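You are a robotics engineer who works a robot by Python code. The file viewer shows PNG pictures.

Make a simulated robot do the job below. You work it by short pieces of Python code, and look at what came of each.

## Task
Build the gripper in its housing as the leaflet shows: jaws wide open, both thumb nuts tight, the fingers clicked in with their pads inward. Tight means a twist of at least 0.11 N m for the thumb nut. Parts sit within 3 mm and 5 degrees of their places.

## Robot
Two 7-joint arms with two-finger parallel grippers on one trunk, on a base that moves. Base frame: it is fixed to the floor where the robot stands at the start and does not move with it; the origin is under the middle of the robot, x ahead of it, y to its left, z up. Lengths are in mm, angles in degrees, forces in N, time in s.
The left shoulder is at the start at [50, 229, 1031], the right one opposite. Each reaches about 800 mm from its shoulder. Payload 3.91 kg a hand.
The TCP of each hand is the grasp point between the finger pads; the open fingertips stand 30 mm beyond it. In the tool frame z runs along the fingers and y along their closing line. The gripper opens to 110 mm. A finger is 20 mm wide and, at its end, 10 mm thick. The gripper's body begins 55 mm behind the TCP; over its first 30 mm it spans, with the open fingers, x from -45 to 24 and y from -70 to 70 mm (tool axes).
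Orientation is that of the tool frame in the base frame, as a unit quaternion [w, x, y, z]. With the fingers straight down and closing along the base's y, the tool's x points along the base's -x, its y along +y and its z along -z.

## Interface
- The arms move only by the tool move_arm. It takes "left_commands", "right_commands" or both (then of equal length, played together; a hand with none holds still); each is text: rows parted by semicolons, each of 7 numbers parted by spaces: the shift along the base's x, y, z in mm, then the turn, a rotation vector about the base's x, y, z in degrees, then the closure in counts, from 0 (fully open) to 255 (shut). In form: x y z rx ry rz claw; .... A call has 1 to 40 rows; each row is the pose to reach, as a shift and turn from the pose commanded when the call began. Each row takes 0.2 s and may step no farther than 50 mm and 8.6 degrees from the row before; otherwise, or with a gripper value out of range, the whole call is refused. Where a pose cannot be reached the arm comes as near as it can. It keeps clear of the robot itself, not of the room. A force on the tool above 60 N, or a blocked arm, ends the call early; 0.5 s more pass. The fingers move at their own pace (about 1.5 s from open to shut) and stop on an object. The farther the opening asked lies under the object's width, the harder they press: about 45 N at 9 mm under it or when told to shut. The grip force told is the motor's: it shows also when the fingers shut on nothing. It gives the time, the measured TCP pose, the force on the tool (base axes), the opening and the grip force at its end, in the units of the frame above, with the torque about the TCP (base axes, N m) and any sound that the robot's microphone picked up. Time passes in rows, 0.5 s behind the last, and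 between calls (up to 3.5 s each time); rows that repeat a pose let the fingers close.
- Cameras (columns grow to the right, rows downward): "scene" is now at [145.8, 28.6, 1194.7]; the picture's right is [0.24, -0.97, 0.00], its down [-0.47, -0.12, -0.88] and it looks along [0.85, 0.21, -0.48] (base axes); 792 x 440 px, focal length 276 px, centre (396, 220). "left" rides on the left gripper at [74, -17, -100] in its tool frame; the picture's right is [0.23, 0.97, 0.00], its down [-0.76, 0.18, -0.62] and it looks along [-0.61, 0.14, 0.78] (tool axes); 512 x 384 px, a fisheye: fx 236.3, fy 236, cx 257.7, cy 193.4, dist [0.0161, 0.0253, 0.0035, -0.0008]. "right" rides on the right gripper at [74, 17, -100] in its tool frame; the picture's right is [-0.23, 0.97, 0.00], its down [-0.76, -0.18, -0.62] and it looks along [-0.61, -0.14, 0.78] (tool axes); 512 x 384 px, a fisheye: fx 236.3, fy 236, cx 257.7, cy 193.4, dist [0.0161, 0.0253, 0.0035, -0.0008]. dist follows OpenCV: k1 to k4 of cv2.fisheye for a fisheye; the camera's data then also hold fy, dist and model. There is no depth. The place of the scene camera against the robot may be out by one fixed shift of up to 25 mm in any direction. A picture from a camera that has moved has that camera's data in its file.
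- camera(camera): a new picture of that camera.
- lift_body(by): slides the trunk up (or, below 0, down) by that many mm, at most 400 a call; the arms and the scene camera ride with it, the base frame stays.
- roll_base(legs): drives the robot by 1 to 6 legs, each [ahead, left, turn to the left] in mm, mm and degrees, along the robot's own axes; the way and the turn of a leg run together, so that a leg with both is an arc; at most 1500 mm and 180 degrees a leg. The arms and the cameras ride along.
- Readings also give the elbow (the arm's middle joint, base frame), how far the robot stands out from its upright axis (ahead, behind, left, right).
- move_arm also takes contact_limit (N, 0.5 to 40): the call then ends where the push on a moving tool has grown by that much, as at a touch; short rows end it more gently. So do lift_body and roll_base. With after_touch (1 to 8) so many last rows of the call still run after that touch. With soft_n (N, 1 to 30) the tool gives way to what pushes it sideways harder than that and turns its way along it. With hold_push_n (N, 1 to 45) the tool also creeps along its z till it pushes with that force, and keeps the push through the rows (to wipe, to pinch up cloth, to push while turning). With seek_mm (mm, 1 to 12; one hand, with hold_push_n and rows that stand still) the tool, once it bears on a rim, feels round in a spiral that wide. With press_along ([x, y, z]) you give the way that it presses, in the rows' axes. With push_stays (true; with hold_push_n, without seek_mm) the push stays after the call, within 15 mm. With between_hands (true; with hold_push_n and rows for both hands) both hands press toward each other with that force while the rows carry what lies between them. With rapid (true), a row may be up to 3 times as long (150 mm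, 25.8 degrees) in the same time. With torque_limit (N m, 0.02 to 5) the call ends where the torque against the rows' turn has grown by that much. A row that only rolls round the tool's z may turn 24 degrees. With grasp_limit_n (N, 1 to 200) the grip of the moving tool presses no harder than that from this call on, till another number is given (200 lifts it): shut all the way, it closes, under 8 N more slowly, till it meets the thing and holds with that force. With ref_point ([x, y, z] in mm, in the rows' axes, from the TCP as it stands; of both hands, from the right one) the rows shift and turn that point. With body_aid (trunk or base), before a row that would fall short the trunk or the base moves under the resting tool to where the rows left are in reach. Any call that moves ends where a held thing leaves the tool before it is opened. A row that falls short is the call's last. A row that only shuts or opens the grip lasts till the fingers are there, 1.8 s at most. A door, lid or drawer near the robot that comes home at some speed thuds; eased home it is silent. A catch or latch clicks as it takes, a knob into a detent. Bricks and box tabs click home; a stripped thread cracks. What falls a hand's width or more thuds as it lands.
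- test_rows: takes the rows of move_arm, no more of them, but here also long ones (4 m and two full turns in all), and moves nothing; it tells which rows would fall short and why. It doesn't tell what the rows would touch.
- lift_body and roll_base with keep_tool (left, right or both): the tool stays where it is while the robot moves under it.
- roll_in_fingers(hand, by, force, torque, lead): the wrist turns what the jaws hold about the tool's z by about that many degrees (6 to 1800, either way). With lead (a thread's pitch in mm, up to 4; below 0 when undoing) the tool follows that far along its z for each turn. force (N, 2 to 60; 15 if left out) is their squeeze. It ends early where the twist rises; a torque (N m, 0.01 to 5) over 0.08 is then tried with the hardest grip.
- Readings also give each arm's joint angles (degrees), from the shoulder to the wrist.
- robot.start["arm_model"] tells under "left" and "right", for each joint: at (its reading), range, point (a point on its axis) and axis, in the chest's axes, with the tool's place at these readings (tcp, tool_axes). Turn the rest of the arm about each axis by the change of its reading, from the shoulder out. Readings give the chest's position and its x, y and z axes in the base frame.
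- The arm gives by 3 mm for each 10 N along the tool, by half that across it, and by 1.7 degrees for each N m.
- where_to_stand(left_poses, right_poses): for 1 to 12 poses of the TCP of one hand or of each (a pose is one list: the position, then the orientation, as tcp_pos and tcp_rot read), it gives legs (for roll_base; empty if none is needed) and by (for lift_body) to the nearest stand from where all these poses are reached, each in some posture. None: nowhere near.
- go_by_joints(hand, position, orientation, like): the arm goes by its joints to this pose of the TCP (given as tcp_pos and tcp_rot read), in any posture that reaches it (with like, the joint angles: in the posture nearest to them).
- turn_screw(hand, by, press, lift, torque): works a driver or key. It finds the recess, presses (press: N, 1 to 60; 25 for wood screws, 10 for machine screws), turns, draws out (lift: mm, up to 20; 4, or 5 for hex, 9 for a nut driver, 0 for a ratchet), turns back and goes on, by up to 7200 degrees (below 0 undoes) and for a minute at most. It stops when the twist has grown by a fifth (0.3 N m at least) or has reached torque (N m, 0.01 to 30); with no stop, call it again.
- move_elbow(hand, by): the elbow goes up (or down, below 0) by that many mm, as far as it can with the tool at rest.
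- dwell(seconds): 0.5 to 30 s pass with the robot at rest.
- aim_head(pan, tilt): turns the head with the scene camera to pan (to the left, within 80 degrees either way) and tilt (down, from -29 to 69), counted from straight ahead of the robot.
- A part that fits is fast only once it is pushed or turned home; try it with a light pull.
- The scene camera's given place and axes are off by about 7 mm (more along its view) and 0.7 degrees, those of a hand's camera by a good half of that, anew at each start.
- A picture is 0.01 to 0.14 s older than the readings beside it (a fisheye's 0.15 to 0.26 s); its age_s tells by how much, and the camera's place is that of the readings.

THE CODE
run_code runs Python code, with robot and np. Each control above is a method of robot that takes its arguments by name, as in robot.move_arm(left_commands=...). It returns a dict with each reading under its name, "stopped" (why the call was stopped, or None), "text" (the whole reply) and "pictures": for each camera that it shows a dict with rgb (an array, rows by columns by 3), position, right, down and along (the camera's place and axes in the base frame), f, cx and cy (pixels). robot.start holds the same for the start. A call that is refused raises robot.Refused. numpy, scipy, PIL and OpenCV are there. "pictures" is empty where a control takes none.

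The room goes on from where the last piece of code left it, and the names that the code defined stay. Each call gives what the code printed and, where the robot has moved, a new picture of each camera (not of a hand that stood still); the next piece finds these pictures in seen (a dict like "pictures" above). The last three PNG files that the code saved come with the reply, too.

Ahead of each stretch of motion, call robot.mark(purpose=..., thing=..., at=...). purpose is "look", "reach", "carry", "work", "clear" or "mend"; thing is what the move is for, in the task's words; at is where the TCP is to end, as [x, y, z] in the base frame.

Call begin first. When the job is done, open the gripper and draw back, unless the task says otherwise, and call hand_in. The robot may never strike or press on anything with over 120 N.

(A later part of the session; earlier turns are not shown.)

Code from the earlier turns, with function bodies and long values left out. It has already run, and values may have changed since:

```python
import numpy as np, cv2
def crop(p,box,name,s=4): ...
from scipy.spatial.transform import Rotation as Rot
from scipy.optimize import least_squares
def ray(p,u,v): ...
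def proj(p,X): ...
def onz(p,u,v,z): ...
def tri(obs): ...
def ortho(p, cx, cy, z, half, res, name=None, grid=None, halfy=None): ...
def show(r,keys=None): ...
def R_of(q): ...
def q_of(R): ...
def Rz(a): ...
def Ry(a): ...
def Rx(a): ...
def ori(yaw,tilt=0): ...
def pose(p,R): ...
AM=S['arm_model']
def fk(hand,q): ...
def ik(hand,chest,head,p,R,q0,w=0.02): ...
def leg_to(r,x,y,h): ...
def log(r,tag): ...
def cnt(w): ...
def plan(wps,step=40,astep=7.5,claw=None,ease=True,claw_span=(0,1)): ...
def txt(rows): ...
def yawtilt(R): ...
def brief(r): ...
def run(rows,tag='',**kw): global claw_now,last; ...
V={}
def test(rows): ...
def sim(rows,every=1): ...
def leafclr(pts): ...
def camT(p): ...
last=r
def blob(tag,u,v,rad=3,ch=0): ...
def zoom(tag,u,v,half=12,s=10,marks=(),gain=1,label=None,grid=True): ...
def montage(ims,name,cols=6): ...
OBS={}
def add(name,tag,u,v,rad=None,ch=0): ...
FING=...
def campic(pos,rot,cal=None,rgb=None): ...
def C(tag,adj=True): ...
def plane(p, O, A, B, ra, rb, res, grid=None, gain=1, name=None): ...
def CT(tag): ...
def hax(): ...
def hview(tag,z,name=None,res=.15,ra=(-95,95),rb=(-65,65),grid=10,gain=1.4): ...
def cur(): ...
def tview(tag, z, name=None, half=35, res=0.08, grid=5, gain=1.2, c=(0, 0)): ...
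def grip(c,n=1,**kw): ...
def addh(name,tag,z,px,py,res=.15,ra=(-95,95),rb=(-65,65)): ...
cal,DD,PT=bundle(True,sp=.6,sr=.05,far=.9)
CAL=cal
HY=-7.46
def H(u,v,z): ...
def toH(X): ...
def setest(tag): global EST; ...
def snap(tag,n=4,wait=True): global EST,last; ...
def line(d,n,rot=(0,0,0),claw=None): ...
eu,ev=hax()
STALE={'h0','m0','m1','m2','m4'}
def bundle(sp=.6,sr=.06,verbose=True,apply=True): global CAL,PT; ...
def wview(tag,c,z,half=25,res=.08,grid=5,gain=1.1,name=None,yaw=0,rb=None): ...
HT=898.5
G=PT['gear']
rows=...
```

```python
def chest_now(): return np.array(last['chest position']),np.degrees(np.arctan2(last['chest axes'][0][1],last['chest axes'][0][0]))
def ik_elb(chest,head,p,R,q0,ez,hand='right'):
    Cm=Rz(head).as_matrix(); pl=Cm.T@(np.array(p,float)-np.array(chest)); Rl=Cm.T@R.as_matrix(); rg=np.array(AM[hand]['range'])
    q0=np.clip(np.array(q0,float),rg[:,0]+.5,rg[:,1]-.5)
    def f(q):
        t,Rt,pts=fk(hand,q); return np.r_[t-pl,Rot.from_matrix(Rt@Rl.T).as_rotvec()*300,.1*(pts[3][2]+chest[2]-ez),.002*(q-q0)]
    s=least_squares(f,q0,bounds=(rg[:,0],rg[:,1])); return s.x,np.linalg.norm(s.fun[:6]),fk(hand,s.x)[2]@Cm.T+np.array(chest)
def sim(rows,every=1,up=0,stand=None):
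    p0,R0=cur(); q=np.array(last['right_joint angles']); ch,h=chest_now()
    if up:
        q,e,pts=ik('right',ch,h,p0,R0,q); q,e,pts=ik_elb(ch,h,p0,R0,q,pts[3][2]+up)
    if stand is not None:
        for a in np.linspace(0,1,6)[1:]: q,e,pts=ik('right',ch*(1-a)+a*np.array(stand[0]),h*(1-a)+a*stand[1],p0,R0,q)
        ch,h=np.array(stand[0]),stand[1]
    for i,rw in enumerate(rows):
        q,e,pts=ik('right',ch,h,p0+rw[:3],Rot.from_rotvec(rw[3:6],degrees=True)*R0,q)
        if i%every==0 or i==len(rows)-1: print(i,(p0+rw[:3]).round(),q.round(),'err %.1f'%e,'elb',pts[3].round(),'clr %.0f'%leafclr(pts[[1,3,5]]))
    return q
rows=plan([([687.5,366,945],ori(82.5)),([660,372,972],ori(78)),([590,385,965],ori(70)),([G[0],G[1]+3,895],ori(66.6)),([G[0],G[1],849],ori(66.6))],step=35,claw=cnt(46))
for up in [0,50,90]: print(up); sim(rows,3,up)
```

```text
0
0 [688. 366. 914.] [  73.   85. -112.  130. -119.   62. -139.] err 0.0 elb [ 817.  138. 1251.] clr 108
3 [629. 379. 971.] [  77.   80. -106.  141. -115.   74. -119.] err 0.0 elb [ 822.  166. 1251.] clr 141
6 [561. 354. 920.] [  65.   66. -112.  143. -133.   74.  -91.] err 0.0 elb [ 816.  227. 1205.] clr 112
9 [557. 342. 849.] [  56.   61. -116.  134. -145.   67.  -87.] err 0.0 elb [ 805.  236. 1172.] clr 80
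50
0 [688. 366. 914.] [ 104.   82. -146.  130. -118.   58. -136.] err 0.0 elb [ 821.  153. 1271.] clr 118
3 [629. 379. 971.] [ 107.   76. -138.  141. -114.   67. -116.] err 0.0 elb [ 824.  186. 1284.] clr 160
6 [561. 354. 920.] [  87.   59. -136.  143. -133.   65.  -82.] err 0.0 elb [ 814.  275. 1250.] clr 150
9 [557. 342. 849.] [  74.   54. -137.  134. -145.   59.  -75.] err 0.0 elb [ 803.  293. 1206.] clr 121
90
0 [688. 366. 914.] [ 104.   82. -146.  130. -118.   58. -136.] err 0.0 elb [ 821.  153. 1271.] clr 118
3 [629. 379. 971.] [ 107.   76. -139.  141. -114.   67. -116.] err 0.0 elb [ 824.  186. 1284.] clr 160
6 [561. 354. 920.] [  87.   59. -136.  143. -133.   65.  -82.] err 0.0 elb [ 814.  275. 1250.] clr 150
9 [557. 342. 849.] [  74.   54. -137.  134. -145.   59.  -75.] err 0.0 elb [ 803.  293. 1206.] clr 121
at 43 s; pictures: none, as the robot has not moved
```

```python
r=run(plan([([687.5,366,972],ori(82.5))],step=35)); snap('h2')
robot.mark(purpose='reach',thing='gear',at=[557,342,849])
x0,y0,h0=last['robot x, y, heading']
r=robot.roll_base(legs=[leg_to(last,x0-135,y0+55,h0)]); last=r; brief(r); print(r['robot x, y, heading']); snap('g0')
rows=plan([([G[0],G[1]+2,900],ori(66.6)),([G[0],G[1],849],ori(66.6))],step=35,claw=cnt(46))
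test(rows); sim(rows)
hview('h2',885,'a.png');
```

```text
t 44.1 stop None | pos [688.5, 365.6, 971.3] ytr [82.46  0.01 -0.16] F [0.2, -0.3, -0.3] M [-0.03, -0.03, 0.01] w 46.4 g 0.0
   q [77.4, 90.6, -104.5, 136.3, -110.3, 71.7, -142.8] elbow [810.5, 111.0, 1262.2] chest [281.2, 229.2, 1272.6]
   >> right joints allow a turn about the tool's z of: [310.0, -30.0]
   rest: F [-0.19, -0.3, 0.39] M [0.01, -0.01, 0.0] w 46.4 tcp [688.5, 365.7, 971.5] []
   snap h2 pos [688.61 365.65 972.01] cam-tcp [ 0.19 -0.08  0.86] fk-tcp [-0.05 -0.25  1.51] ytr [82.28 -0.22 -0.14]
t 46.8 stop None | pos [552.0, 419.4, 972.7] ytr [82.46 -0.15 -0.17] F [-0.1, 0.1, -0.2] M [-0.01, 0.0, 0.01] w 46.4 g 0.1
   q [77.4, 90.6, -104.5, 136.2, -110.2, 71.7, -142.9] elbow [674.3, 163.2, 1263.0] chest [145.2, 284.5, 1271.5]
[146.4, 283.6, 70.6]
   rest: F [0.02, -0.06, 0.33] M [0.01, 0.02, 0.0] w 46.4 tcp [551.9, 419.3, 972.7] []
   snap g0 pos [553.25 418.66 972.63] cam-tcp [ 2.26 -1.06 -0.11] fk-tcp [ 1.28  0.74 -1.28] ytr [82.33 -0.21 -0.21]
every row is in reach
0 [554. 402. 965.] [  76.   94. -106.  138. -113.   70. -142.] err 0.0 elb [ 669.  148. 1267.] clr 176
1 [556. 373. 946.] [  73.   98. -110.  139. -118.   65. -139.] err 0.0 elb [ 661.  127. 1273.] clr 172
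2 [557. 350. 920.] [  70.  100. -115.  137. -124.   59. -133.] err 0.0 elb [ 657.  120. 1275.] clr 163
3 [557. 343. 887.] [  67.   96. -119.  133. -130.   53. -125.] err 0.0 elb [ 665.  137. 1267.] clr 147
4 [557. 342. 861.] [  65.   91. -122.  129. -134.   49. -121.] err 0.0 elb [ 672.  156. 1258.] clr 136
5 [557. 342. 849.] [  64.   89. -123.  127. -135.   47. -119.] err 0.0 elb [ 674.  166. 1252.] clr 131
at 47 s; pictures: scene, right, left, a.png
```

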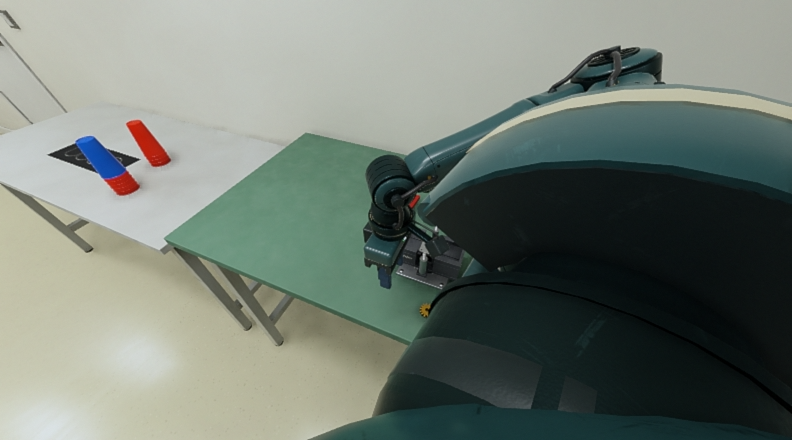

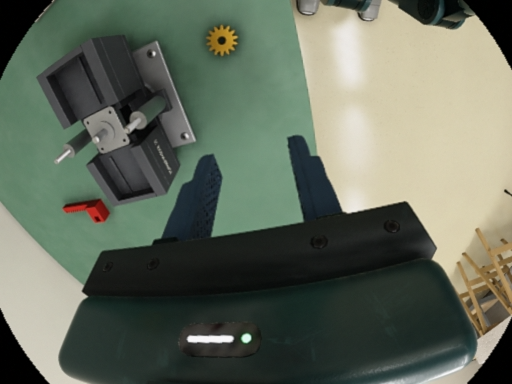

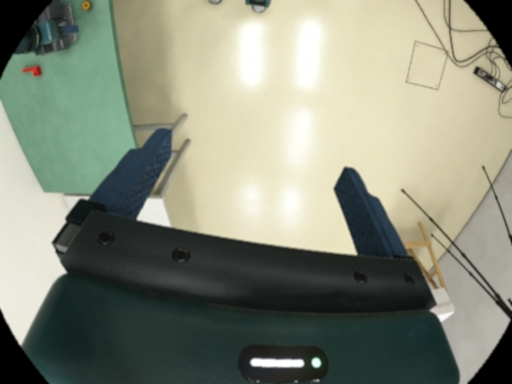

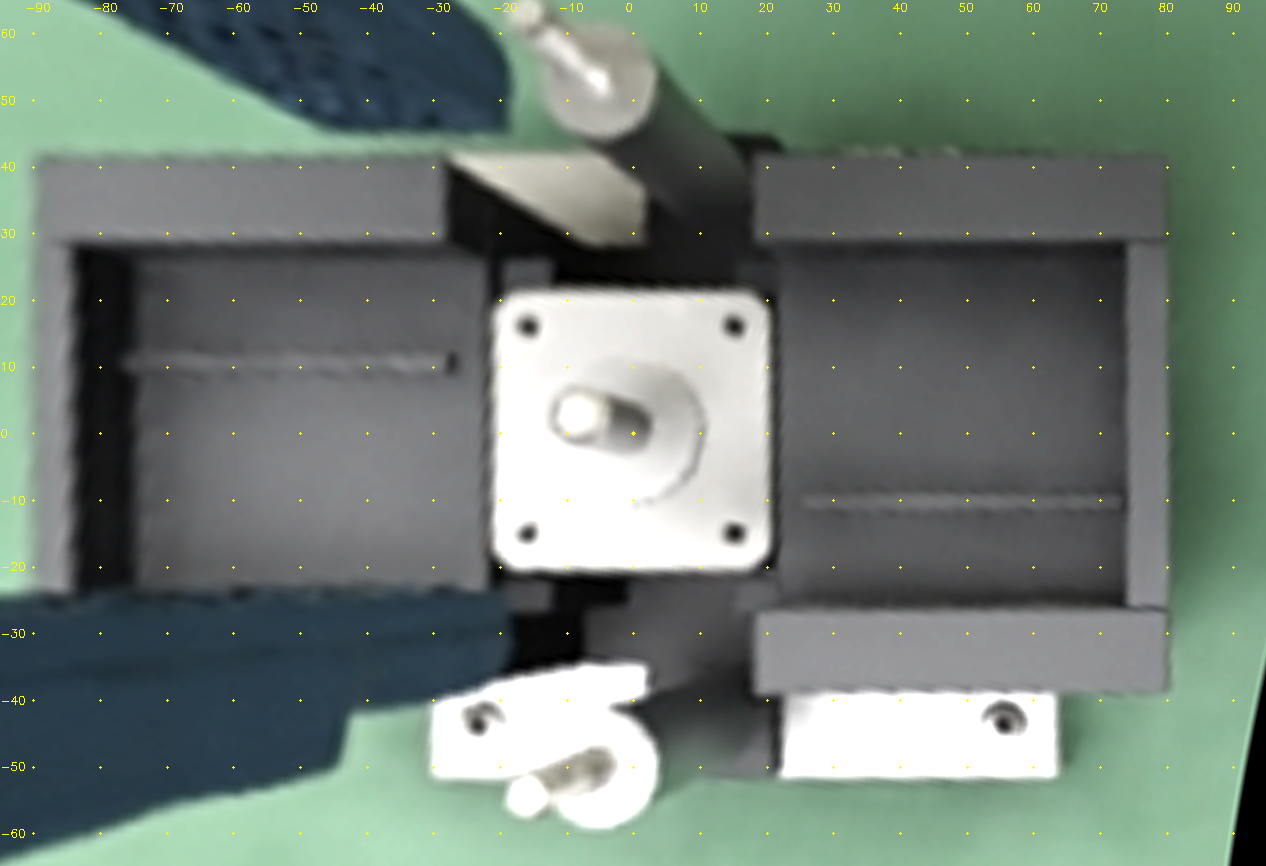

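```python
for n,(px,py) in dict(cPM=(1168,155),cMM=(1168,692),iPM=(754,154),iMM=(753,692),cPP=(33,154),iPP=(447,153),postF=(600,81),postN=(601,769),tipF=(527,14),tipN=(527,796),scrMP=(478,720),scrMM=(1004,720),shaft=(578,413)).items(): addh(n,'h2',885,px,py)
for n,(u,v) in dict(kPP=(1,1),kPM=(1,-1),kMP=(-1,1),kMM=(-1,-1)).items():
    for t in ['h2','g0','m9']: add(n,t,*proj(C(t),H(15.5*u+.4,15.5*v+.3,885)),{'h2':3,'g0':2.5,'m9':4.5}[t])
for t in ['h2','g0']: add('gear',t,*proj(C(t),PT['gear']),5)
add('sA','g0',*proj(C('g0'),PT['sA']),3.5)
hview('g0',HT,'a.png',rb=(-75,75))
montage([zoom(t,u,v,10,9,[(u,v)],label=n+' '+t,gain=1.1) for (n,t),(u,v) in OBS.items() if t=='g0'],'b.png',8)
```

```text
at 47 s; pictures: a.png, b.png
```

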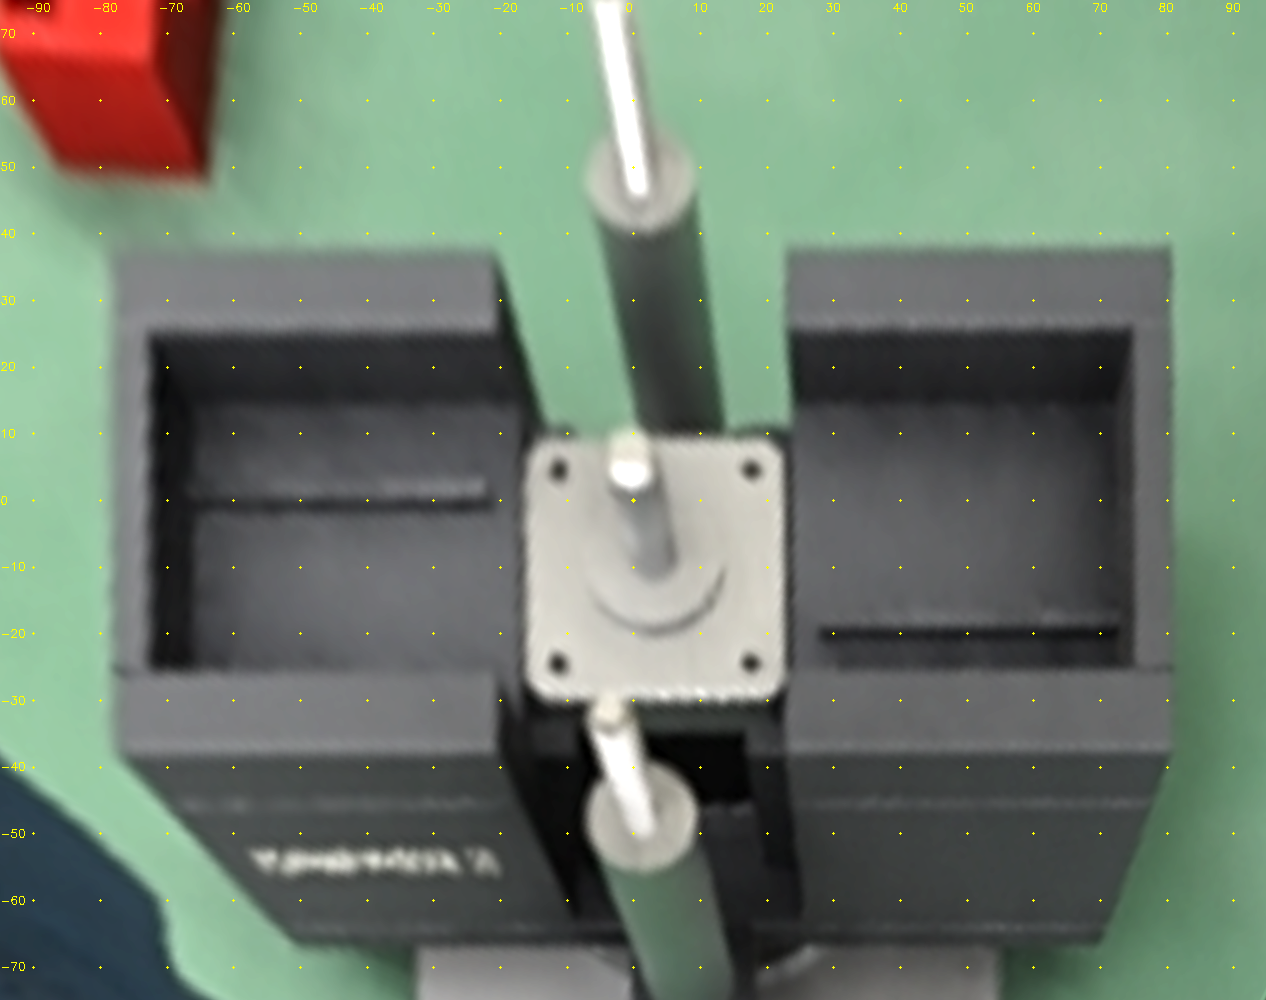

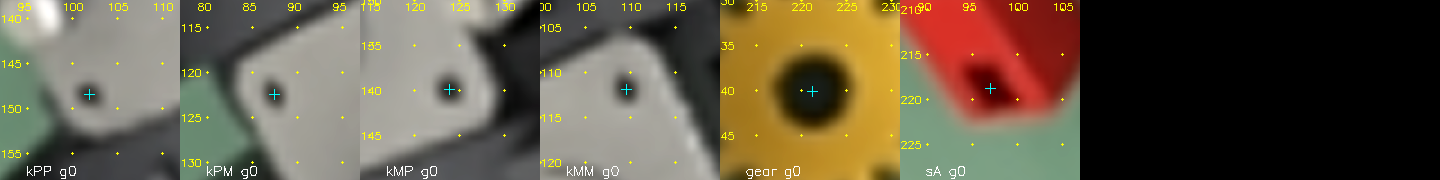

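```python
for n,(px,py) in dict(cPM=(1173,247),cMM=(1173,753),iPM=(786,250),iMM=(786,753),cPP=(110,252),iPP=(497,251),iMP=(498,754),cMP=(112,754),postF=(641,178),postN=(641,819),tipN=(609,712),shaft=(630,450),flPM=(791,403)).items(): addh(n,'g0',HT,px,py,rb=(-75,75))
addh('flPM','h2',885,779,260); OBS.pop(('flPM','m4'))
bundle()
G=PT['gear']; setest('g0')
r=run(plan([([G[0],G[1]+8,910],ori(68)),([G[0],G[1],870],ori(66.6))],step=35,claw=cnt(46))); snap('g1')
tview('g1',V['g1']['pos'][2]-G[2],'a.png');
```

```text
cost 48.0 cal [-1.01  3.57 -1.65 -0.24  0.33  0.51] sd [0.48 0.25 1.16 0.06 0.07 0.06] fp [-0.37  0.88  0.17]
far0 rms 0.10 [ 0.31 -0.05  0.11  0.01 -0.02 -0.03] true-tcp [ 0.67 -0.62  0.35] true-cam [ 0.07  0.33 -0.05]
far1 rms 0.05 [-0.23  0.13 -0.04  0.01  0.02  0.  ] true-tcp [-0.08  0.03 -0.  ] true-cam [-0.33  0.2  -0.07]
far2 rms 0.12 [-0.02 -0.25 -0.   -0.04  0.    0.01] true-tcp [-0.16 -0.13 -0.84] true-cam [ 0.07 -0.33  0.55]
g0 rms 0.09 [ 0.02  1.09 -0.06  0.02  0.02 -0.02] true-tcp [ 1.37  0.45 -0.13] true-cam [-0.88  1.51 -0.01]
h0 rms 0.15 [-0.32  1.91  3.1  -0.03  0.17 -0.01] true-tcp [1.35 2.31 3.49] true-cam [-1.43  1.65  2.84]
h1 rms 0.12 [-0.44 -0.06  0.28 -0.01 -0.    0.01] true-tcp [-0.85 -0.32 -0.22] true-cam [-0.17  0.12  0.61]
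h2 rms 0.16 [-0.01 -0.23  0.67  0.03  0.02 -0.01] true-tcp [ 0.1  -0.28  1.18] true-cam [-0.09 -0.19  0.32]
m0 rms 0.05 [-0.02 -0.31  0.15  0.   -0.15 -0.16] true-tcp [ 0.98 -0.64  0.53] true-cam [-0.69 -0.09 -0.1 ]
m1 rms 0.06 [-1.54  0.21 -0.18  0.02  0.02  0.34] true-tcp [-1.55 -0.55  0.67] true-cam [-1.54  0.72 -0.75]
m2 rms 0.04 [-0.08 -0.64  1.68 -0.08  0.   -0.27] true-tcp [ 0.29 -0.69  2.  ] true-cam [-0.33 -0.61  1.46]
m3 rms 0.06 [-0.07 -0.14 -0.28 -0.    0.    0.  ] true-tcp [ 0.33 -0.19  0.06] true-cam [-0.34 -0.11 -0.51]
m4 rms 0.12 [ 0.74  0.4   0.68 -0.1   0.04 -0.09] true-tcp [1.87 0.16 0.14] true-cam [-0.01  0.56  1.04]
m6 rms 0.14 [ 0.52 -0.32 -0.53 -0.02 -0.01  0.03] true-tcp [0.39 0.43 0.34] true-cam [ 0.6  -0.81 -1.12]
m8 rms 0.09 [ 0.1  -0.01 -0.23  0.01  0.02 -0.01] true-tcp [ 1.11  0.09 -0.14] true-cam [-0.56 -0.08 -0.29]
m9 rms 0.21 [-0.08  0.02 -0.15 -0.   -0.07  0.02] true-tcp [ 0.31 -0.66  0.17] true-cam [-0.35  0.47 -0.37]
cMM [639.29 289.47 897.42] [-37.57 -79.83 897.42]
cMP [659.66 447.77 897.86] [-37.91  79.77 897.86]
cPM [714.01 279.72 897.98] [ 37.79 -79.8  897.98]
cPP [735.03 438.25 897.35] [ 38.05  80.12 897.35]
flPM [709.65 338.61 886.48] [ 25.82 -21.97 886.48]
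gear [557.53 341.71 829.57] [-125.42  -38.65  829.57]
iMM [646.84 347.17 897.73] [-37.57 -21.64 897.73]
iMP [652.17 390.2  897.75] [-37.87  21.72 897.75]
iPM [721.45 337.33 898.05] [ 37.68 -21.71 898.05]
iPP [727.37 380.36 897.57] [ 37.97  21.72 897.57]
kMM [670.18 350.66 885.58] [-14.88 -15.15 885.58]
kMP [674.12 381.39 885.52] [-14.97  15.84 885.52]
kPM [700.85 346.56 885.67] [ 16.06 -15.24 885.67]
kPP [704.89 377.22 885.6 ] [ 16.09  15.7  885.6 ]
mo1 [1013.87  318.09  855.2 ] [330.13  -2.83 855.2 ]
mo2 [1011.46  348.98  854.88] [323.73  27.49 854.88]
mo3 [1041.96  351.48  855.66] [353.65  33.93 855.66]
mo4 [1044.36  320.69  855.65] [360.03   3.71 855.65]
nut1 [900.37 101.38 833.41] [ 245.73 -232.44  833.41]
postF [734.48 357.45 898.45] [ 48.    -0.07 898.45]
postN [639.17 370.   898.31] [-48.14  -0.   898.31]
ribMM [663.35 352.6  880.95] [-21.91 -14.11 880.95]
ribMP [667.22 380.15 882.27] [-21.64  13.71 882.27]
sA [856.09 475.51 841.16] [153.24 132.78 841.16]
sB [1029.38  115.02  840.98] [ 371.88 -202.16  840.98]
scrMM [630.79 319.28 832.48] [-49.87 -51.37 832.48]
scrMP [643.88 420.55 830.21] [-50.03  50.73 830.21]
shaft [687.65 363.83 905.22] [  0.73   0.17 905.22]
tipF [734.94 357.88 919.15] [ 48.4    0.41 919.15]
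tipN [639.31 370.01 920.6 ] [-48.     0.03 920.6 ]
t 49.6 stop None | pos [555.7, 341.7, 869.8] ytr [66.74  0.32  0.07] F [-0.2, 0.0, -0.8] M [-0.02, -0.04, -0.02] w 46.4 g 0.0
   q [62.5, 92.6, -118.4, 130.7, -133.4, 50.0, -122.0] elbow [670.4, 150.2, 1262.8] chest [145.1, 284.5, 1271.5]
   >> right joints allow a turn about the tool's z of: [290.0, -50.0]
   rest: F [-0.29, 0.09, 0.14] M [0.0, 0.01, 0.0] w 46.4 tcp [555.8, 341.6, 869.8] []
   snap g1 pos [556.85 340.87 869.16] cam-tcp [ 1.75 -1.21 -1.06] fk-tcp [ 1.09  0.46 -1.23] ytr [66.76  0.18 -0.  ]
at 50 s; pictures: scene, right, a.png
```

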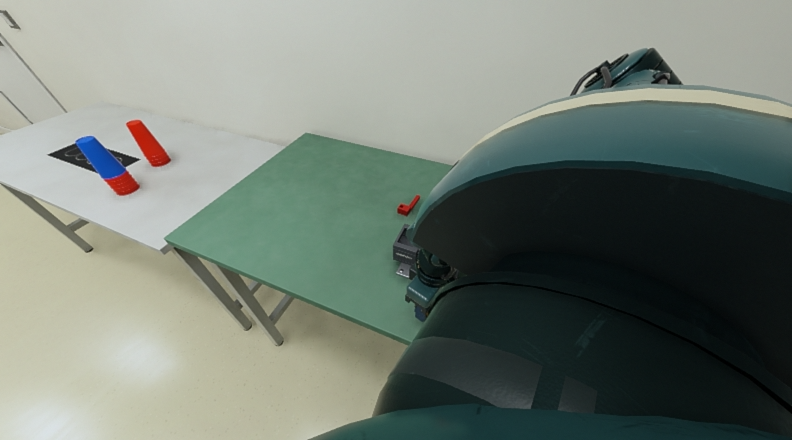

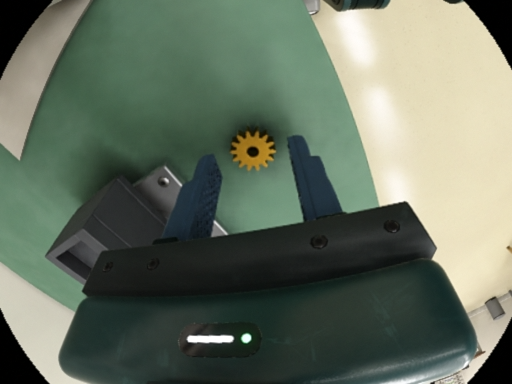

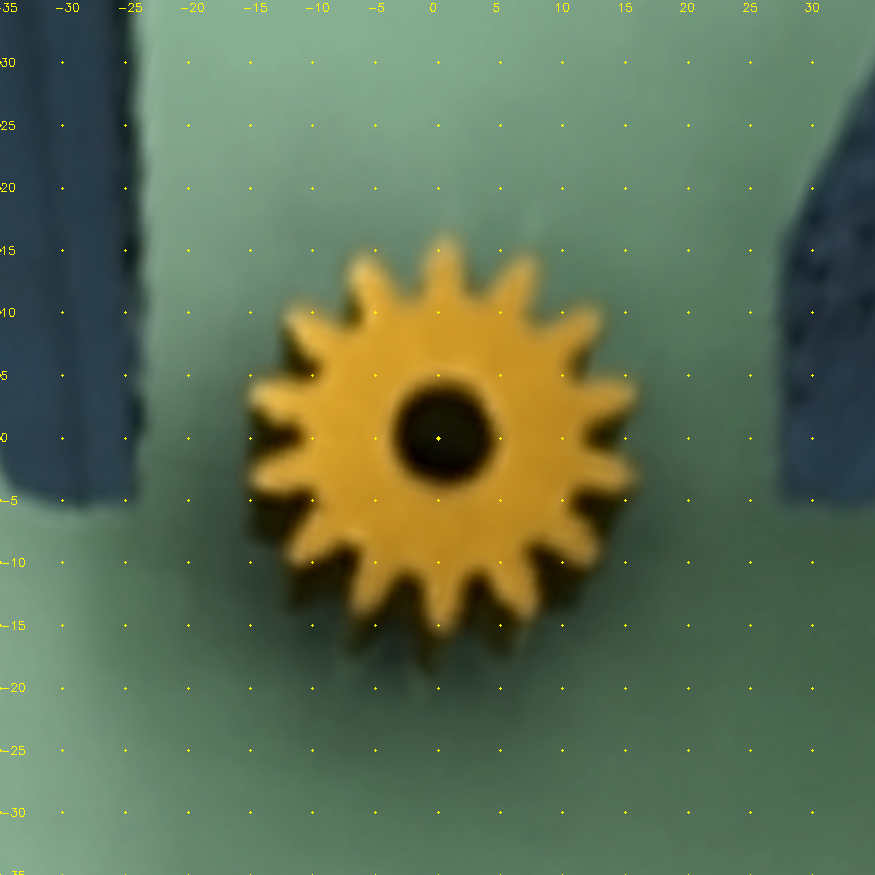

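```python
TZ=820
add('gear','g1',253,151,7)
r=run(plan([(cur()[0]+[.4,.1,-17],ori(66.6))],step=6),contact_limit=6)
r=grip(255); snap('g2')
tview('g2',V['g2']['pos'][2]-G[2],'a.png');
Rh=ori(90+HY)
rows=plan([([560,345,935],ori(68)),([605,352,972],ori(74)),([665,361,968],ori(81)),(H(.6,.3,945),Rh)],step=40)
test(rows); sim(rows,2)
```

```text
t 51.3 stop None | pos [558.0, 341.5, 853.5] ytr [66.33 -0.07  0.32] F [-0.7, 0.6, -0.3] M [-0.03, 0.0, -0.03] w 46.4 g 0.2
   q [61.0, 89.8, -119.3, 127.7, -134.5, 47.6, -119.9] elbow [672.2, 163.0, 1255.4] chest [145.1, 284.5, 1271.5]
   >> right joints allow a turn about the tool's z of: [290.0, -50.0]
t 52.7 stop None | pos [557.8, 341.7, 853.4] ytr [66.33 -0.07  0.32] F [-0.4, -1.2, -0.4] M [0.0, 0.01, -0.05] w 29.7 g 45.2
   q [61.0, 89.7, -119.2, 127.7, -134.5, 47.6, -119.9] elbow [674.4, 163.9, 1254.4] chest [145.1, 284.5, 1271.5]
   >> right_mean force: [0.15, 0.0, -0.01] | right joints allow a turn about the tool's z of: [290.0, -50.0]
   rest: F [0.33, 0.02, 0.16] M [0.01, 0.02, -0.01] w 29.7 tcp [557.6, 341.7, 853.4] []
   snap g2 pos [557.22 341.58 853.18] cam-tcp [-0.63 -0.2  -0.37] fk-tcp [-0.44  0.73 -1.69] ytr [66.17 -0.14  0.3 ]
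every row is in reach
0 [557. 342. 873.] [  62.   93. -117.  131. -132.   50. -123.] err 0.0 elb [ 669.  147. 1264.] clr 141
2 [563. 346. 944.] [  67.  104. -107.  140. -119.   61. -136.] err 0.0 elb [ 647.  102. 1288.] clr 174
4 [624. 355. 972.] [  70.  108. -100.  132. -105.   65. -159.] err 0.0 elb [ 637.   86. 1295.] clr 167
6 [681. 363. 955.] [   6.  110.  -50.  119.  -91.   43. -172.] err 1.5 elb [ 658.  160. 1365.] clr 165
7 [688. 364. 945.] [  -6.  112.  -43.  117.  -90.   38. -172.] err 3.9 elb [ 662.  181. 1371.] clr 162
at 53 s; pictures: scene, right, a.png
```

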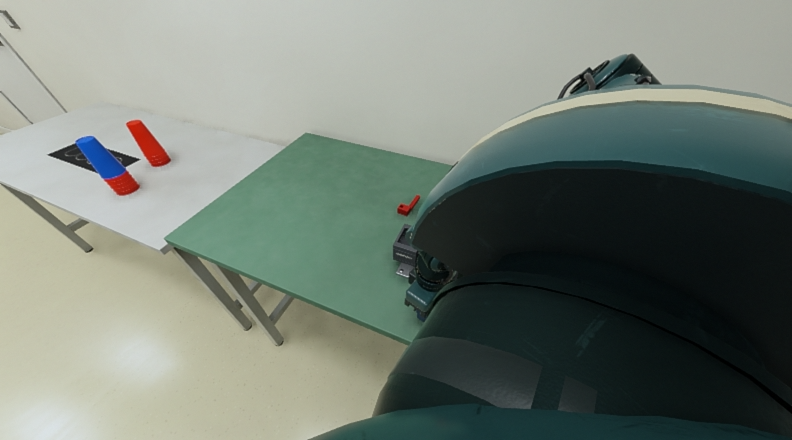

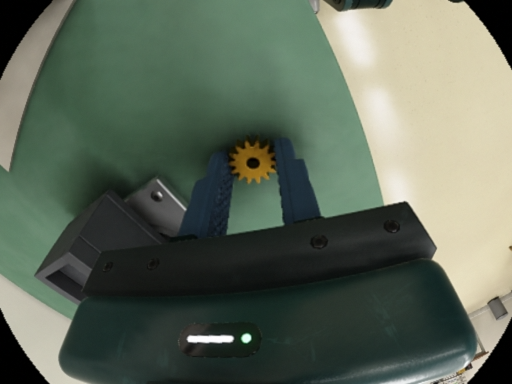

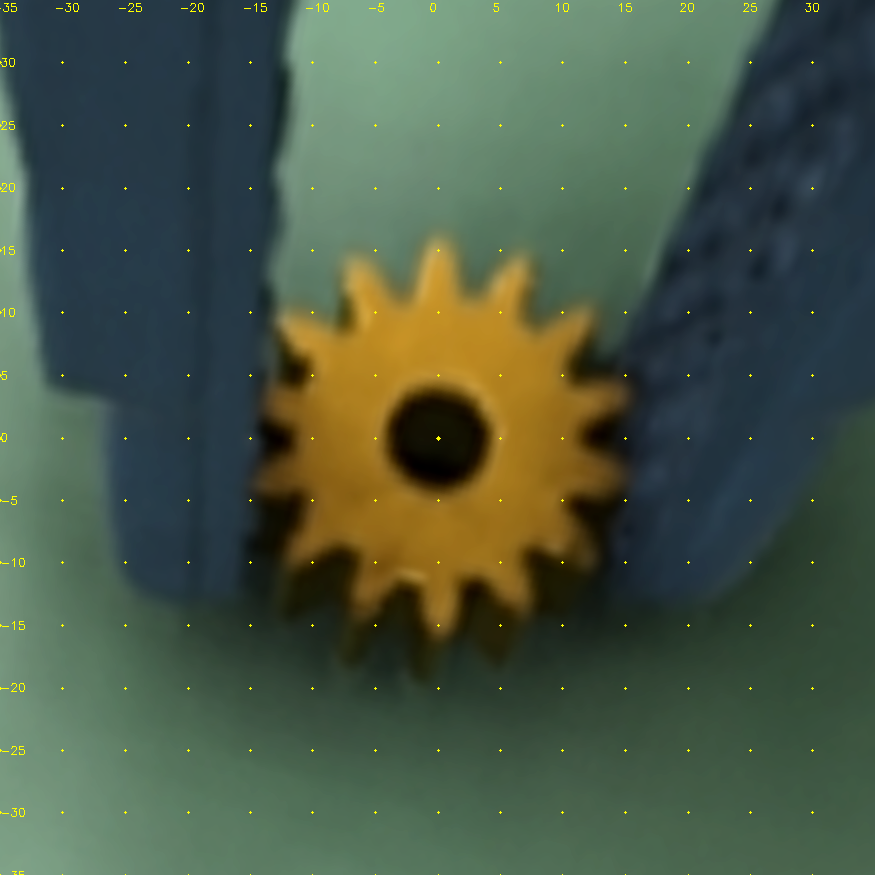

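```python
robot.mark(purpose='carry',thing='gear',at=[687.6,363.9,921])
Rg=ori(90+HY-2*360/14)
rows=plan([([560,345,925],ori(60)),([600,352,968],ori(48)),([665,361,966],ori(35)),(H(.6,.3,945),Rg)],step=40)
sim(rows,2)
r=run(rows); snap('g3')
hview('g3',898,'a.png'); tview('g3',23.6,'b.png');
```

```text
0 [557. 342. 873.] [  62.   93. -117.  131. -132.   51. -121.] err 0.0 elb [ 669.  147. 1264.] clr 141
2 [567. 347. 942.] [  68.  104. -108.  139. -119.   61. -124.] err 0.0 elb [ 647.  102. 1287.] clr 172
4 [623. 355. 968.] [  72.  108. -102.  131. -106.   65. -126.] err 0.0 elb [ 637.   86. 1291.] clr 164
6 [680. 363. 955.] [  73.  105. -102.  119. -101.   63. -126.] err 0.0 elb [ 646.   99. 1285.] clr 140
7 [688. 364. 945.] [  73.  103. -103.  116. -101.   61. -125.] err 0.0 elb [ 649.  105. 1283.] clr 134
t 55.3 stop None | pos [688.8, 364.1, 944.8] ytr [31.44  0.3  -0.2 ] F [-0.5, 0.1, -0.1] M [0.01, -0.02, -0.02] w 29.7 g 45.0
   q [74.1, 103.0, -104.6, 116.2, -101.3, 61.5, -125.3] elbow [648.5, 107.2, 1280.3] chest [145.1, 284.5, 1271.4]
   >> right joints allow a turn about the tool's z of: [300.0, -40.0]
   rest: F [0.24, -0.02, -0.59] M [0.0, 0.01, -0.01] w 29.7 tcp [688.1, 364.4, 944.2] []
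   snap g3 pos [688.92 364.56 944.51] cam-tcp [1.37 0.27 0.51] fk-tcp [ 0.04  0.94 -0.39] ytr [31.44  0.33 -0.29]
at 56 s; pictures: scene, right, a.png, b.png
```

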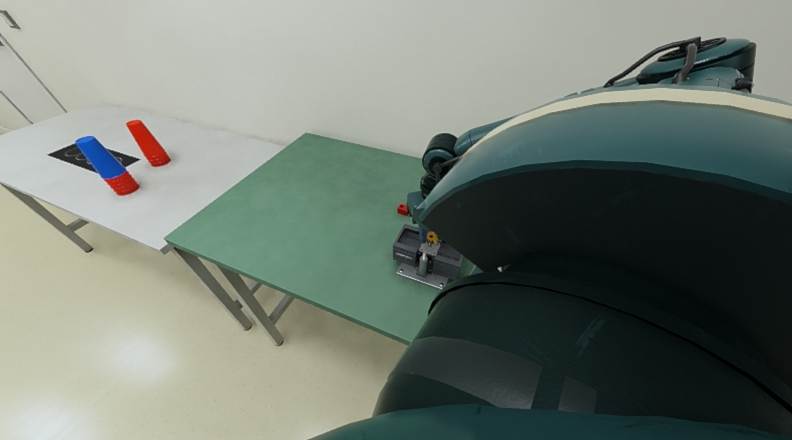

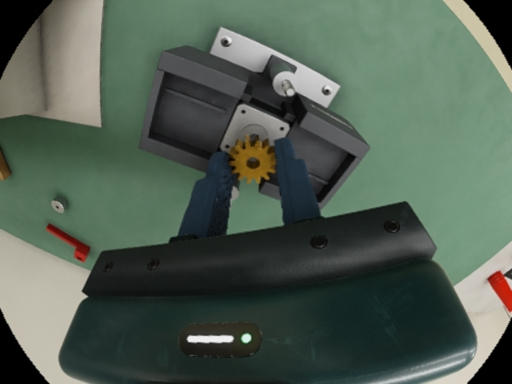

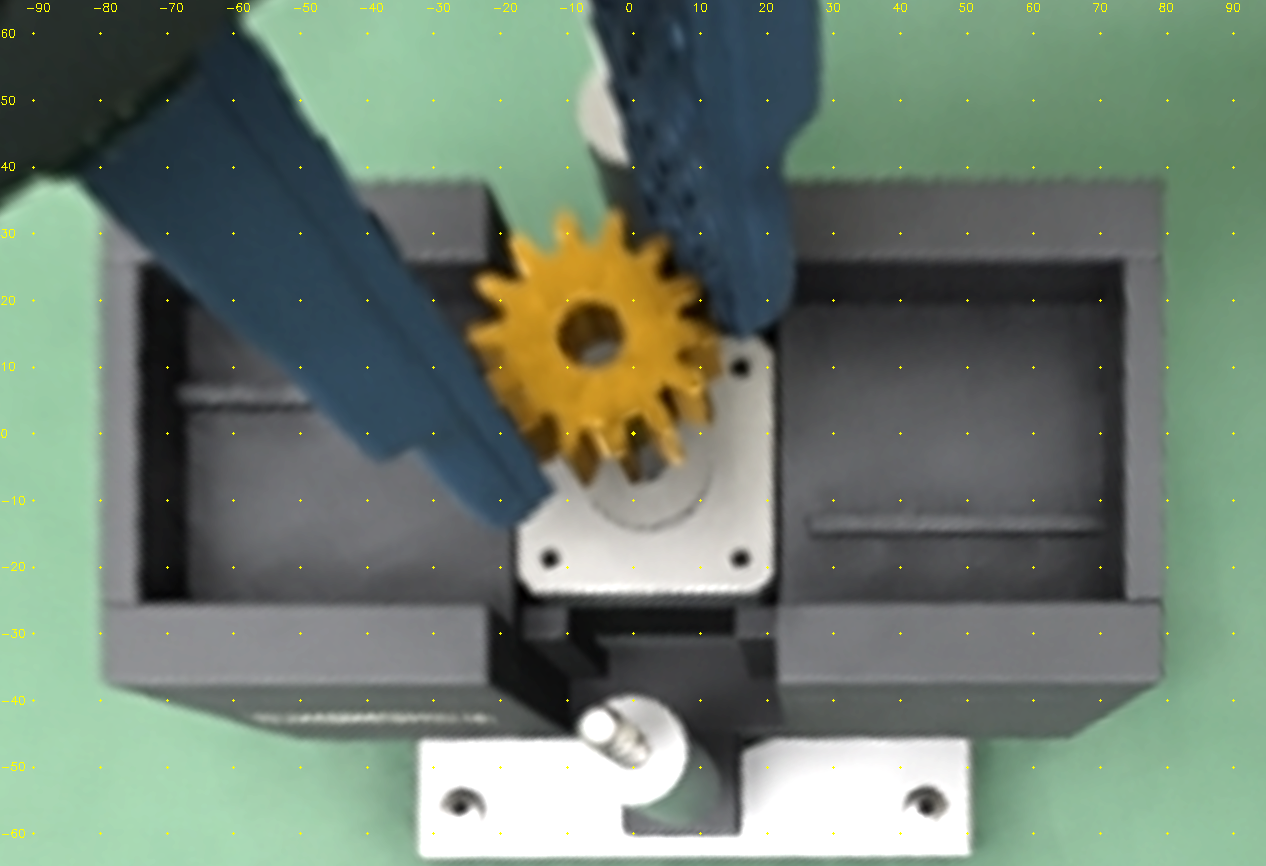

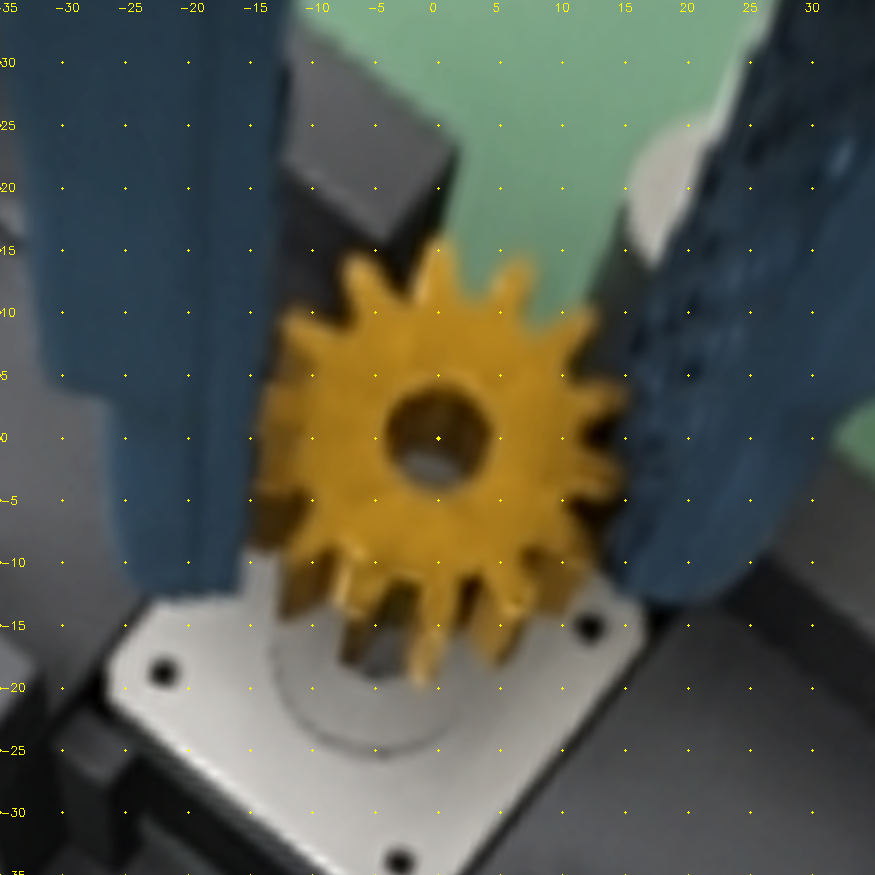

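```python
for n,(px,py) in dict(cPM=(1165,180),cMM=(1165,682),iMM=(777,681),iPP=(488,183),iMP=(488,683),cMP=(101,684),postN=(631,750),tipN=(597,722),scrMP=(460,803),scrMM=(927,803)).items(): addh(n,'g3',898,px,py)
for n in ['kPM','kMP','kMM']: add(n,'g3',*proj(C('g3'),PT[n]),3.3)
add('nut1','g3',*proj(C('g3'),PT['nut1']),3)
def down(dxy,dz,R=None,limit=6,first=2.5,stepz=3.5):
    n=max(2,int(np.ceil((dz-first)/stepz))); rows=line([0,0,-(dz-first)],n); rows[:,2]-=first
    rows=np.vstack([line([0,0,-first],2),rows]); rows[:,:2]+=np.array(dxy)[:2]
    if R is not None: rows[:,3:6]=(R*cur()[1].inv()).as_rotvec(degrees=True)
    return run(rows,contact_limit=limit)
eu,ev=hax()
r=down(-1.05*eu-.7*ev,27,Rg,5)
if r['right_tcp_pos'][2]>925:
    robot.mark(purpose='work',thing='gear',at=[687.6,363.9,921])
    r=run(line([0,0,0],5),hold_push_n=9,seek_mm=3)
snap('g4'); hview('g4',898,'a.png');
```

```text
t 58.3 stop stopped in row 9 (right hand): the force on the tool changed by as much as was asked; the commanded pose now lies on the row's line, as far along as the tool got | pos [687.6, 364.8, 920.7] ytr [30.85 -0.28 -0.16] F [-0.1, 0.0, 0.1] M [0.01, 0.03, -0.02] w 29.7 g 45.4
   q [71.8, 100.3, -107.0, 113.9, -102.4, 57.1, -123.6] elbow [657.4, 115.0, 1278.1] chest [145.0, 284.5, 1271.4]
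   >> right joints allow a turn about the tool's z of: [290.0, -40.0] | stopped in row 9 (right hand): the force on the tool changed by as much as was asked; the commanded pose now lies on the row's line, as far along as the tool got
   rest: F [0.11, 0.02, 0.42] M [0.02, 0.04, -0.01] w 29.7 tcp [687.7, 364.5, 920.7] []
   snap g4 pos [687.95 364.25 920.97] cam-tcp [ 0.42 -0.42  0.46] fk-tcp [-0.73  1.02 -0.64] ytr [30.88 -0.22 -0.14]
at 59 s; pictures: scene, right, a.png
```

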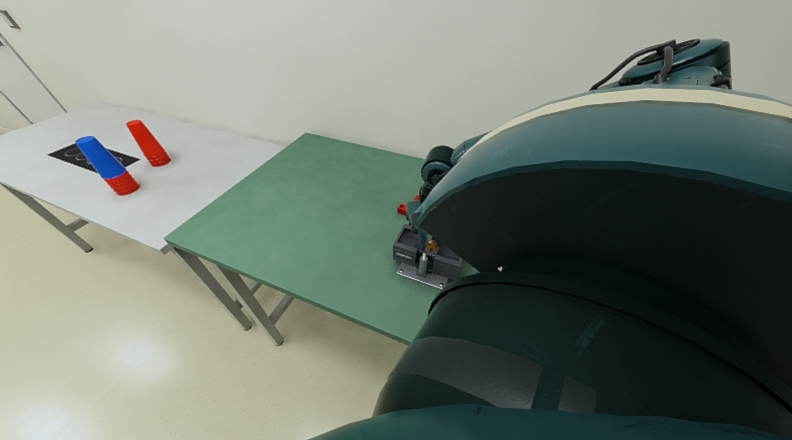

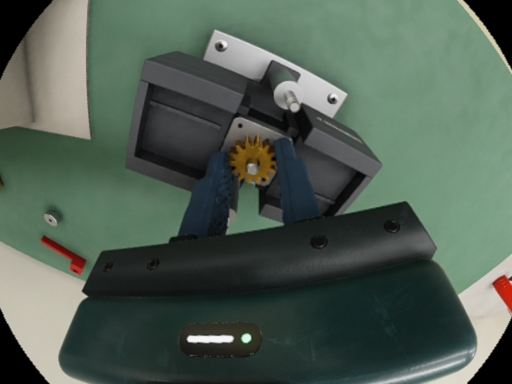

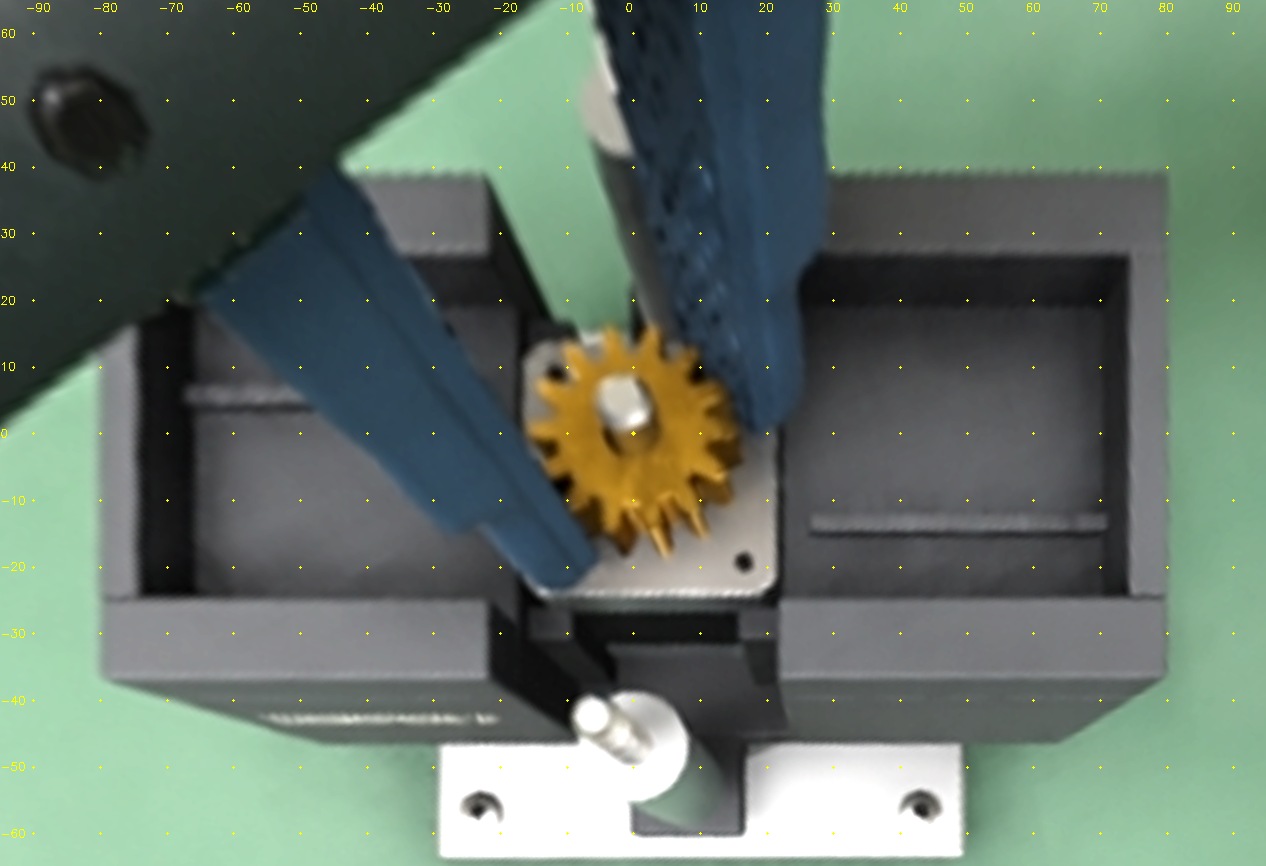

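```python
robot.mark(purpose='clear',thing='gear',at=[688,364,965])
r=grip(cnt(37))
RA=-12.3
gA=PT['sA']+Rz(RA).apply([0,-10,0])
p0=cur()[0]
rows=plan([([p0[0],p0[1],962],ori(28)),([740,395,975],ori(-20)),([gA[0]-10,gA[1]-5,925],ori(-90)),([gA[0],gA[1],885],ori(RA-90))],step=40,astep=8.4,claw=cnt(40),claw_span=(.3,.6))
test(rows); sim(rows,3)
robot.mark(purpose='reach',thing='first rack (jaw)',at=[float(gA[0]),float(gA[1]),865])
r=run(rows); snap('a0')
wview('a0',PT['sA'],PT['sA'][2],45,.12,5,1.2,'a.png',RA,(-25,90));
```

```text
t 59.4 stop None | pos [686.3, 364.1, 921.2] ytr [30.85 -0.28 -0.16] F [0.3, -0.5, 0.4] M [0.02, -0.01, -0.02] w 36.7 g 0.1
   q [71.7, 100.4, -107.0, 113.9, -102.3, 57.0, -123.8] elbow [657.4, 115.0, 1278.1] chest [145.1, 284.5, 1271.4]
   >> right_mean force: [0.17, -0.14, -0.39] | right joints allow a turn about the tool's z of: [290.0, -40.0]
every row is in reach
0 [686. 364. 943.] [  73.  103. -104.  116. -101.   61. -123.] err 0.0 elb [ 650.  106. 1282.] clr 133
3 [702. 373. 972.] [  76.  104. -100.  115.  -97.   67. -104.] err 0.0 elb [ 648.  102. 1281.] clr 147
6 [737. 393. 975.] [ 77.  99. -99. 106. -94.  69. -84.] err 0.0 elb [ 659.  125. 1275.] clr 150
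9 [775. 417. 969.] [ 78.  93. -99.  95. -91.  69. -64.] err 0.0 elb [ 672.  156. 1267.] clr 153
12 [816. 444. 951.] [  77.   84. -100.   80.  -87.   67.  -46.] err 0.0 elb [ 683.  200. 1256.] clr 156
15 [847. 462. 918.] [  73.   75. -101.   64.  -82.   64.  -29.] err 0.0 elb [ 686.  244. 1239.] clr 155
17 [854. 466. 885.] [  68.   70. -101.   56.  -78.   60.  -24.] err 0.0 elb [ 684.  266. 1223.] clr 149
t 63.4 stop None | pos [855.0, 465.7, 882.6] ytr [-101.93   -0.11    0.23] F [0.4, 0.1, 0.1] M [0.02, -0.01, 0.0] w 39.9 g 0.1
   q [67.8, 70.2, -101.1, 56.4, -77.8, 59.2, -23.9] elbow [684.3, 265.9, 1223.7] chest [145.1, 284.4, 1271.6]
   >> right joints allow a turn about the tool's z of: [190.0, -140.0]
   rest: F [-0.35, 0.11, -0.35] M [0.01, 0.01, 0.0] w 39.9 tcp [855.3, 465.8, 883.0] []
   snap a0 pos [854.74 464.08 883.4 ] cam-tcp [-0.93 -2.87  0.67] fk-tcp [-1.29  0.31 -0.13] ytr [-102.1    -0.03    0.34]
at 64 s; pictures: scene, right, a.png
```

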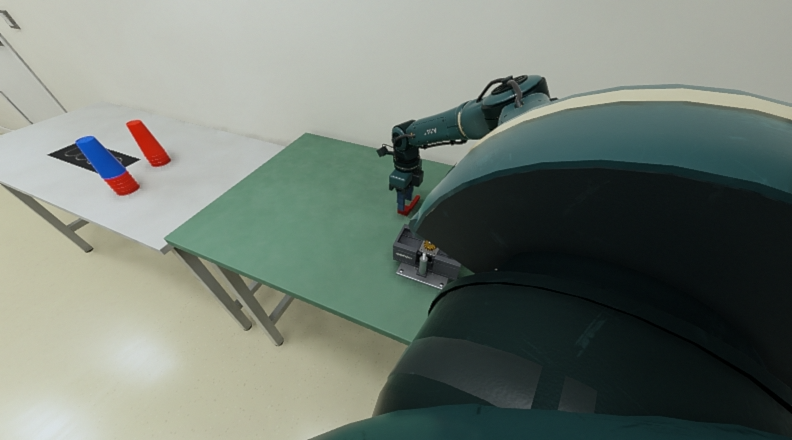

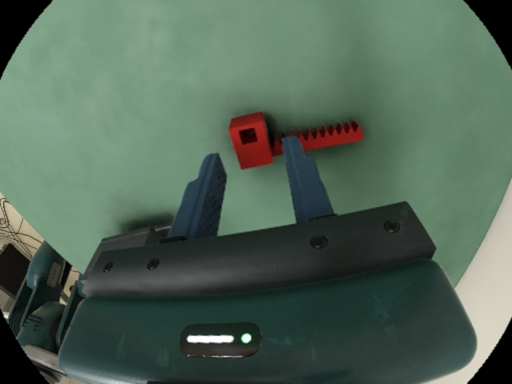

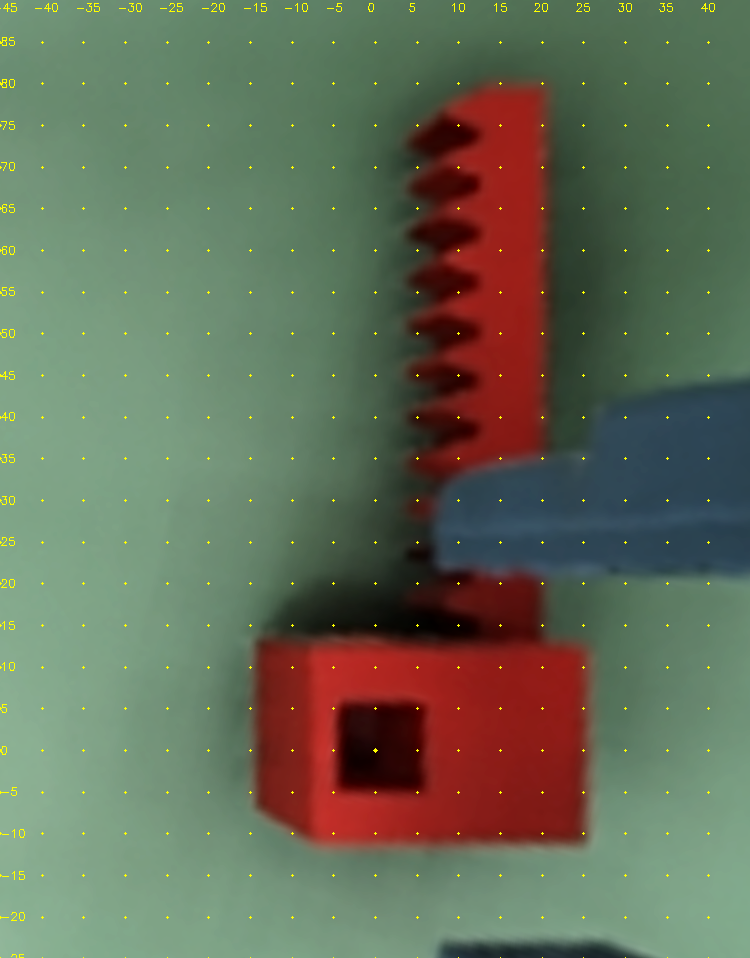

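```python
add('sA','a0',248,135,10)
tg=PT['sA']+Rz(RA).apply([0.6,-10.7,0]); tg[2]=864.7
r=run(plan([(tg,ori(RA-90-.3))],step=8))
r=grip(255); snap('a1')
def tv(tag,z,ra,rb,name=None,res=.1,grid=5,gain=1.3): return plane(CT(tag),[0,0,z],[0,-1,0],[-1,0,0],ra,rb,res,grid,gain,name)
zt=V['a1']['pos'][2]-841.2; print(zt)
tv('a1',zt,(-95,35),(-30,30),'a.png');
```

```text
t 65.0 stop None | pos [854.1, 466.2, 865.4] ytr [-102.5     0.18   -0.14] F [0.6, 0.2, -1.0] M [0.03, 0.04, -0.02] w 39.9 g 0.1
   q [65.1, 67.4, -100.7, 51.9, -75.3, 58.1, -25.8] elbow [680.9, 275.2, 1212.3] chest [145.0, 284.5, 1271.6]
   >> right joints allow a turn about the tool's z of: [200.0, -140.0]
t 65.8 stop None | pos [855.4, 466.5, 865.7] ytr [-102.5     0.18   -0.14] F [0.4, -0.4, 0.4] M [-0.01, 0.0, 0.01] w 22.7 g 45.7
   q [65.1, 67.6, -100.7, 52.0, -75.3, 58.0, -25.9] elbow [680.8, 278.1, 1209.3] chest [145.1, 284.5, 1271.6]
   >> right_mean force: [-0.11, 0.16, 0.02] | right joints allow a turn about the tool's z of: [200.0, -140.0]
   rest: F [0.2, 0.54, -0.27] M [-0.01, -0.02, 0.04] w 22.7 tcp [855.4, 466.4, 865.7] []
   snap a1 pos [854.37 465.69 865.6 ] cam-tcp [-1.72 -1.18 -0.16] fk-tcp [-0.18 -0.18 -0.46] ytr [-102.58    0.14   -0.2 ]
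24.40201773065405
at 66 s; pictures: scene, right, a.png
```

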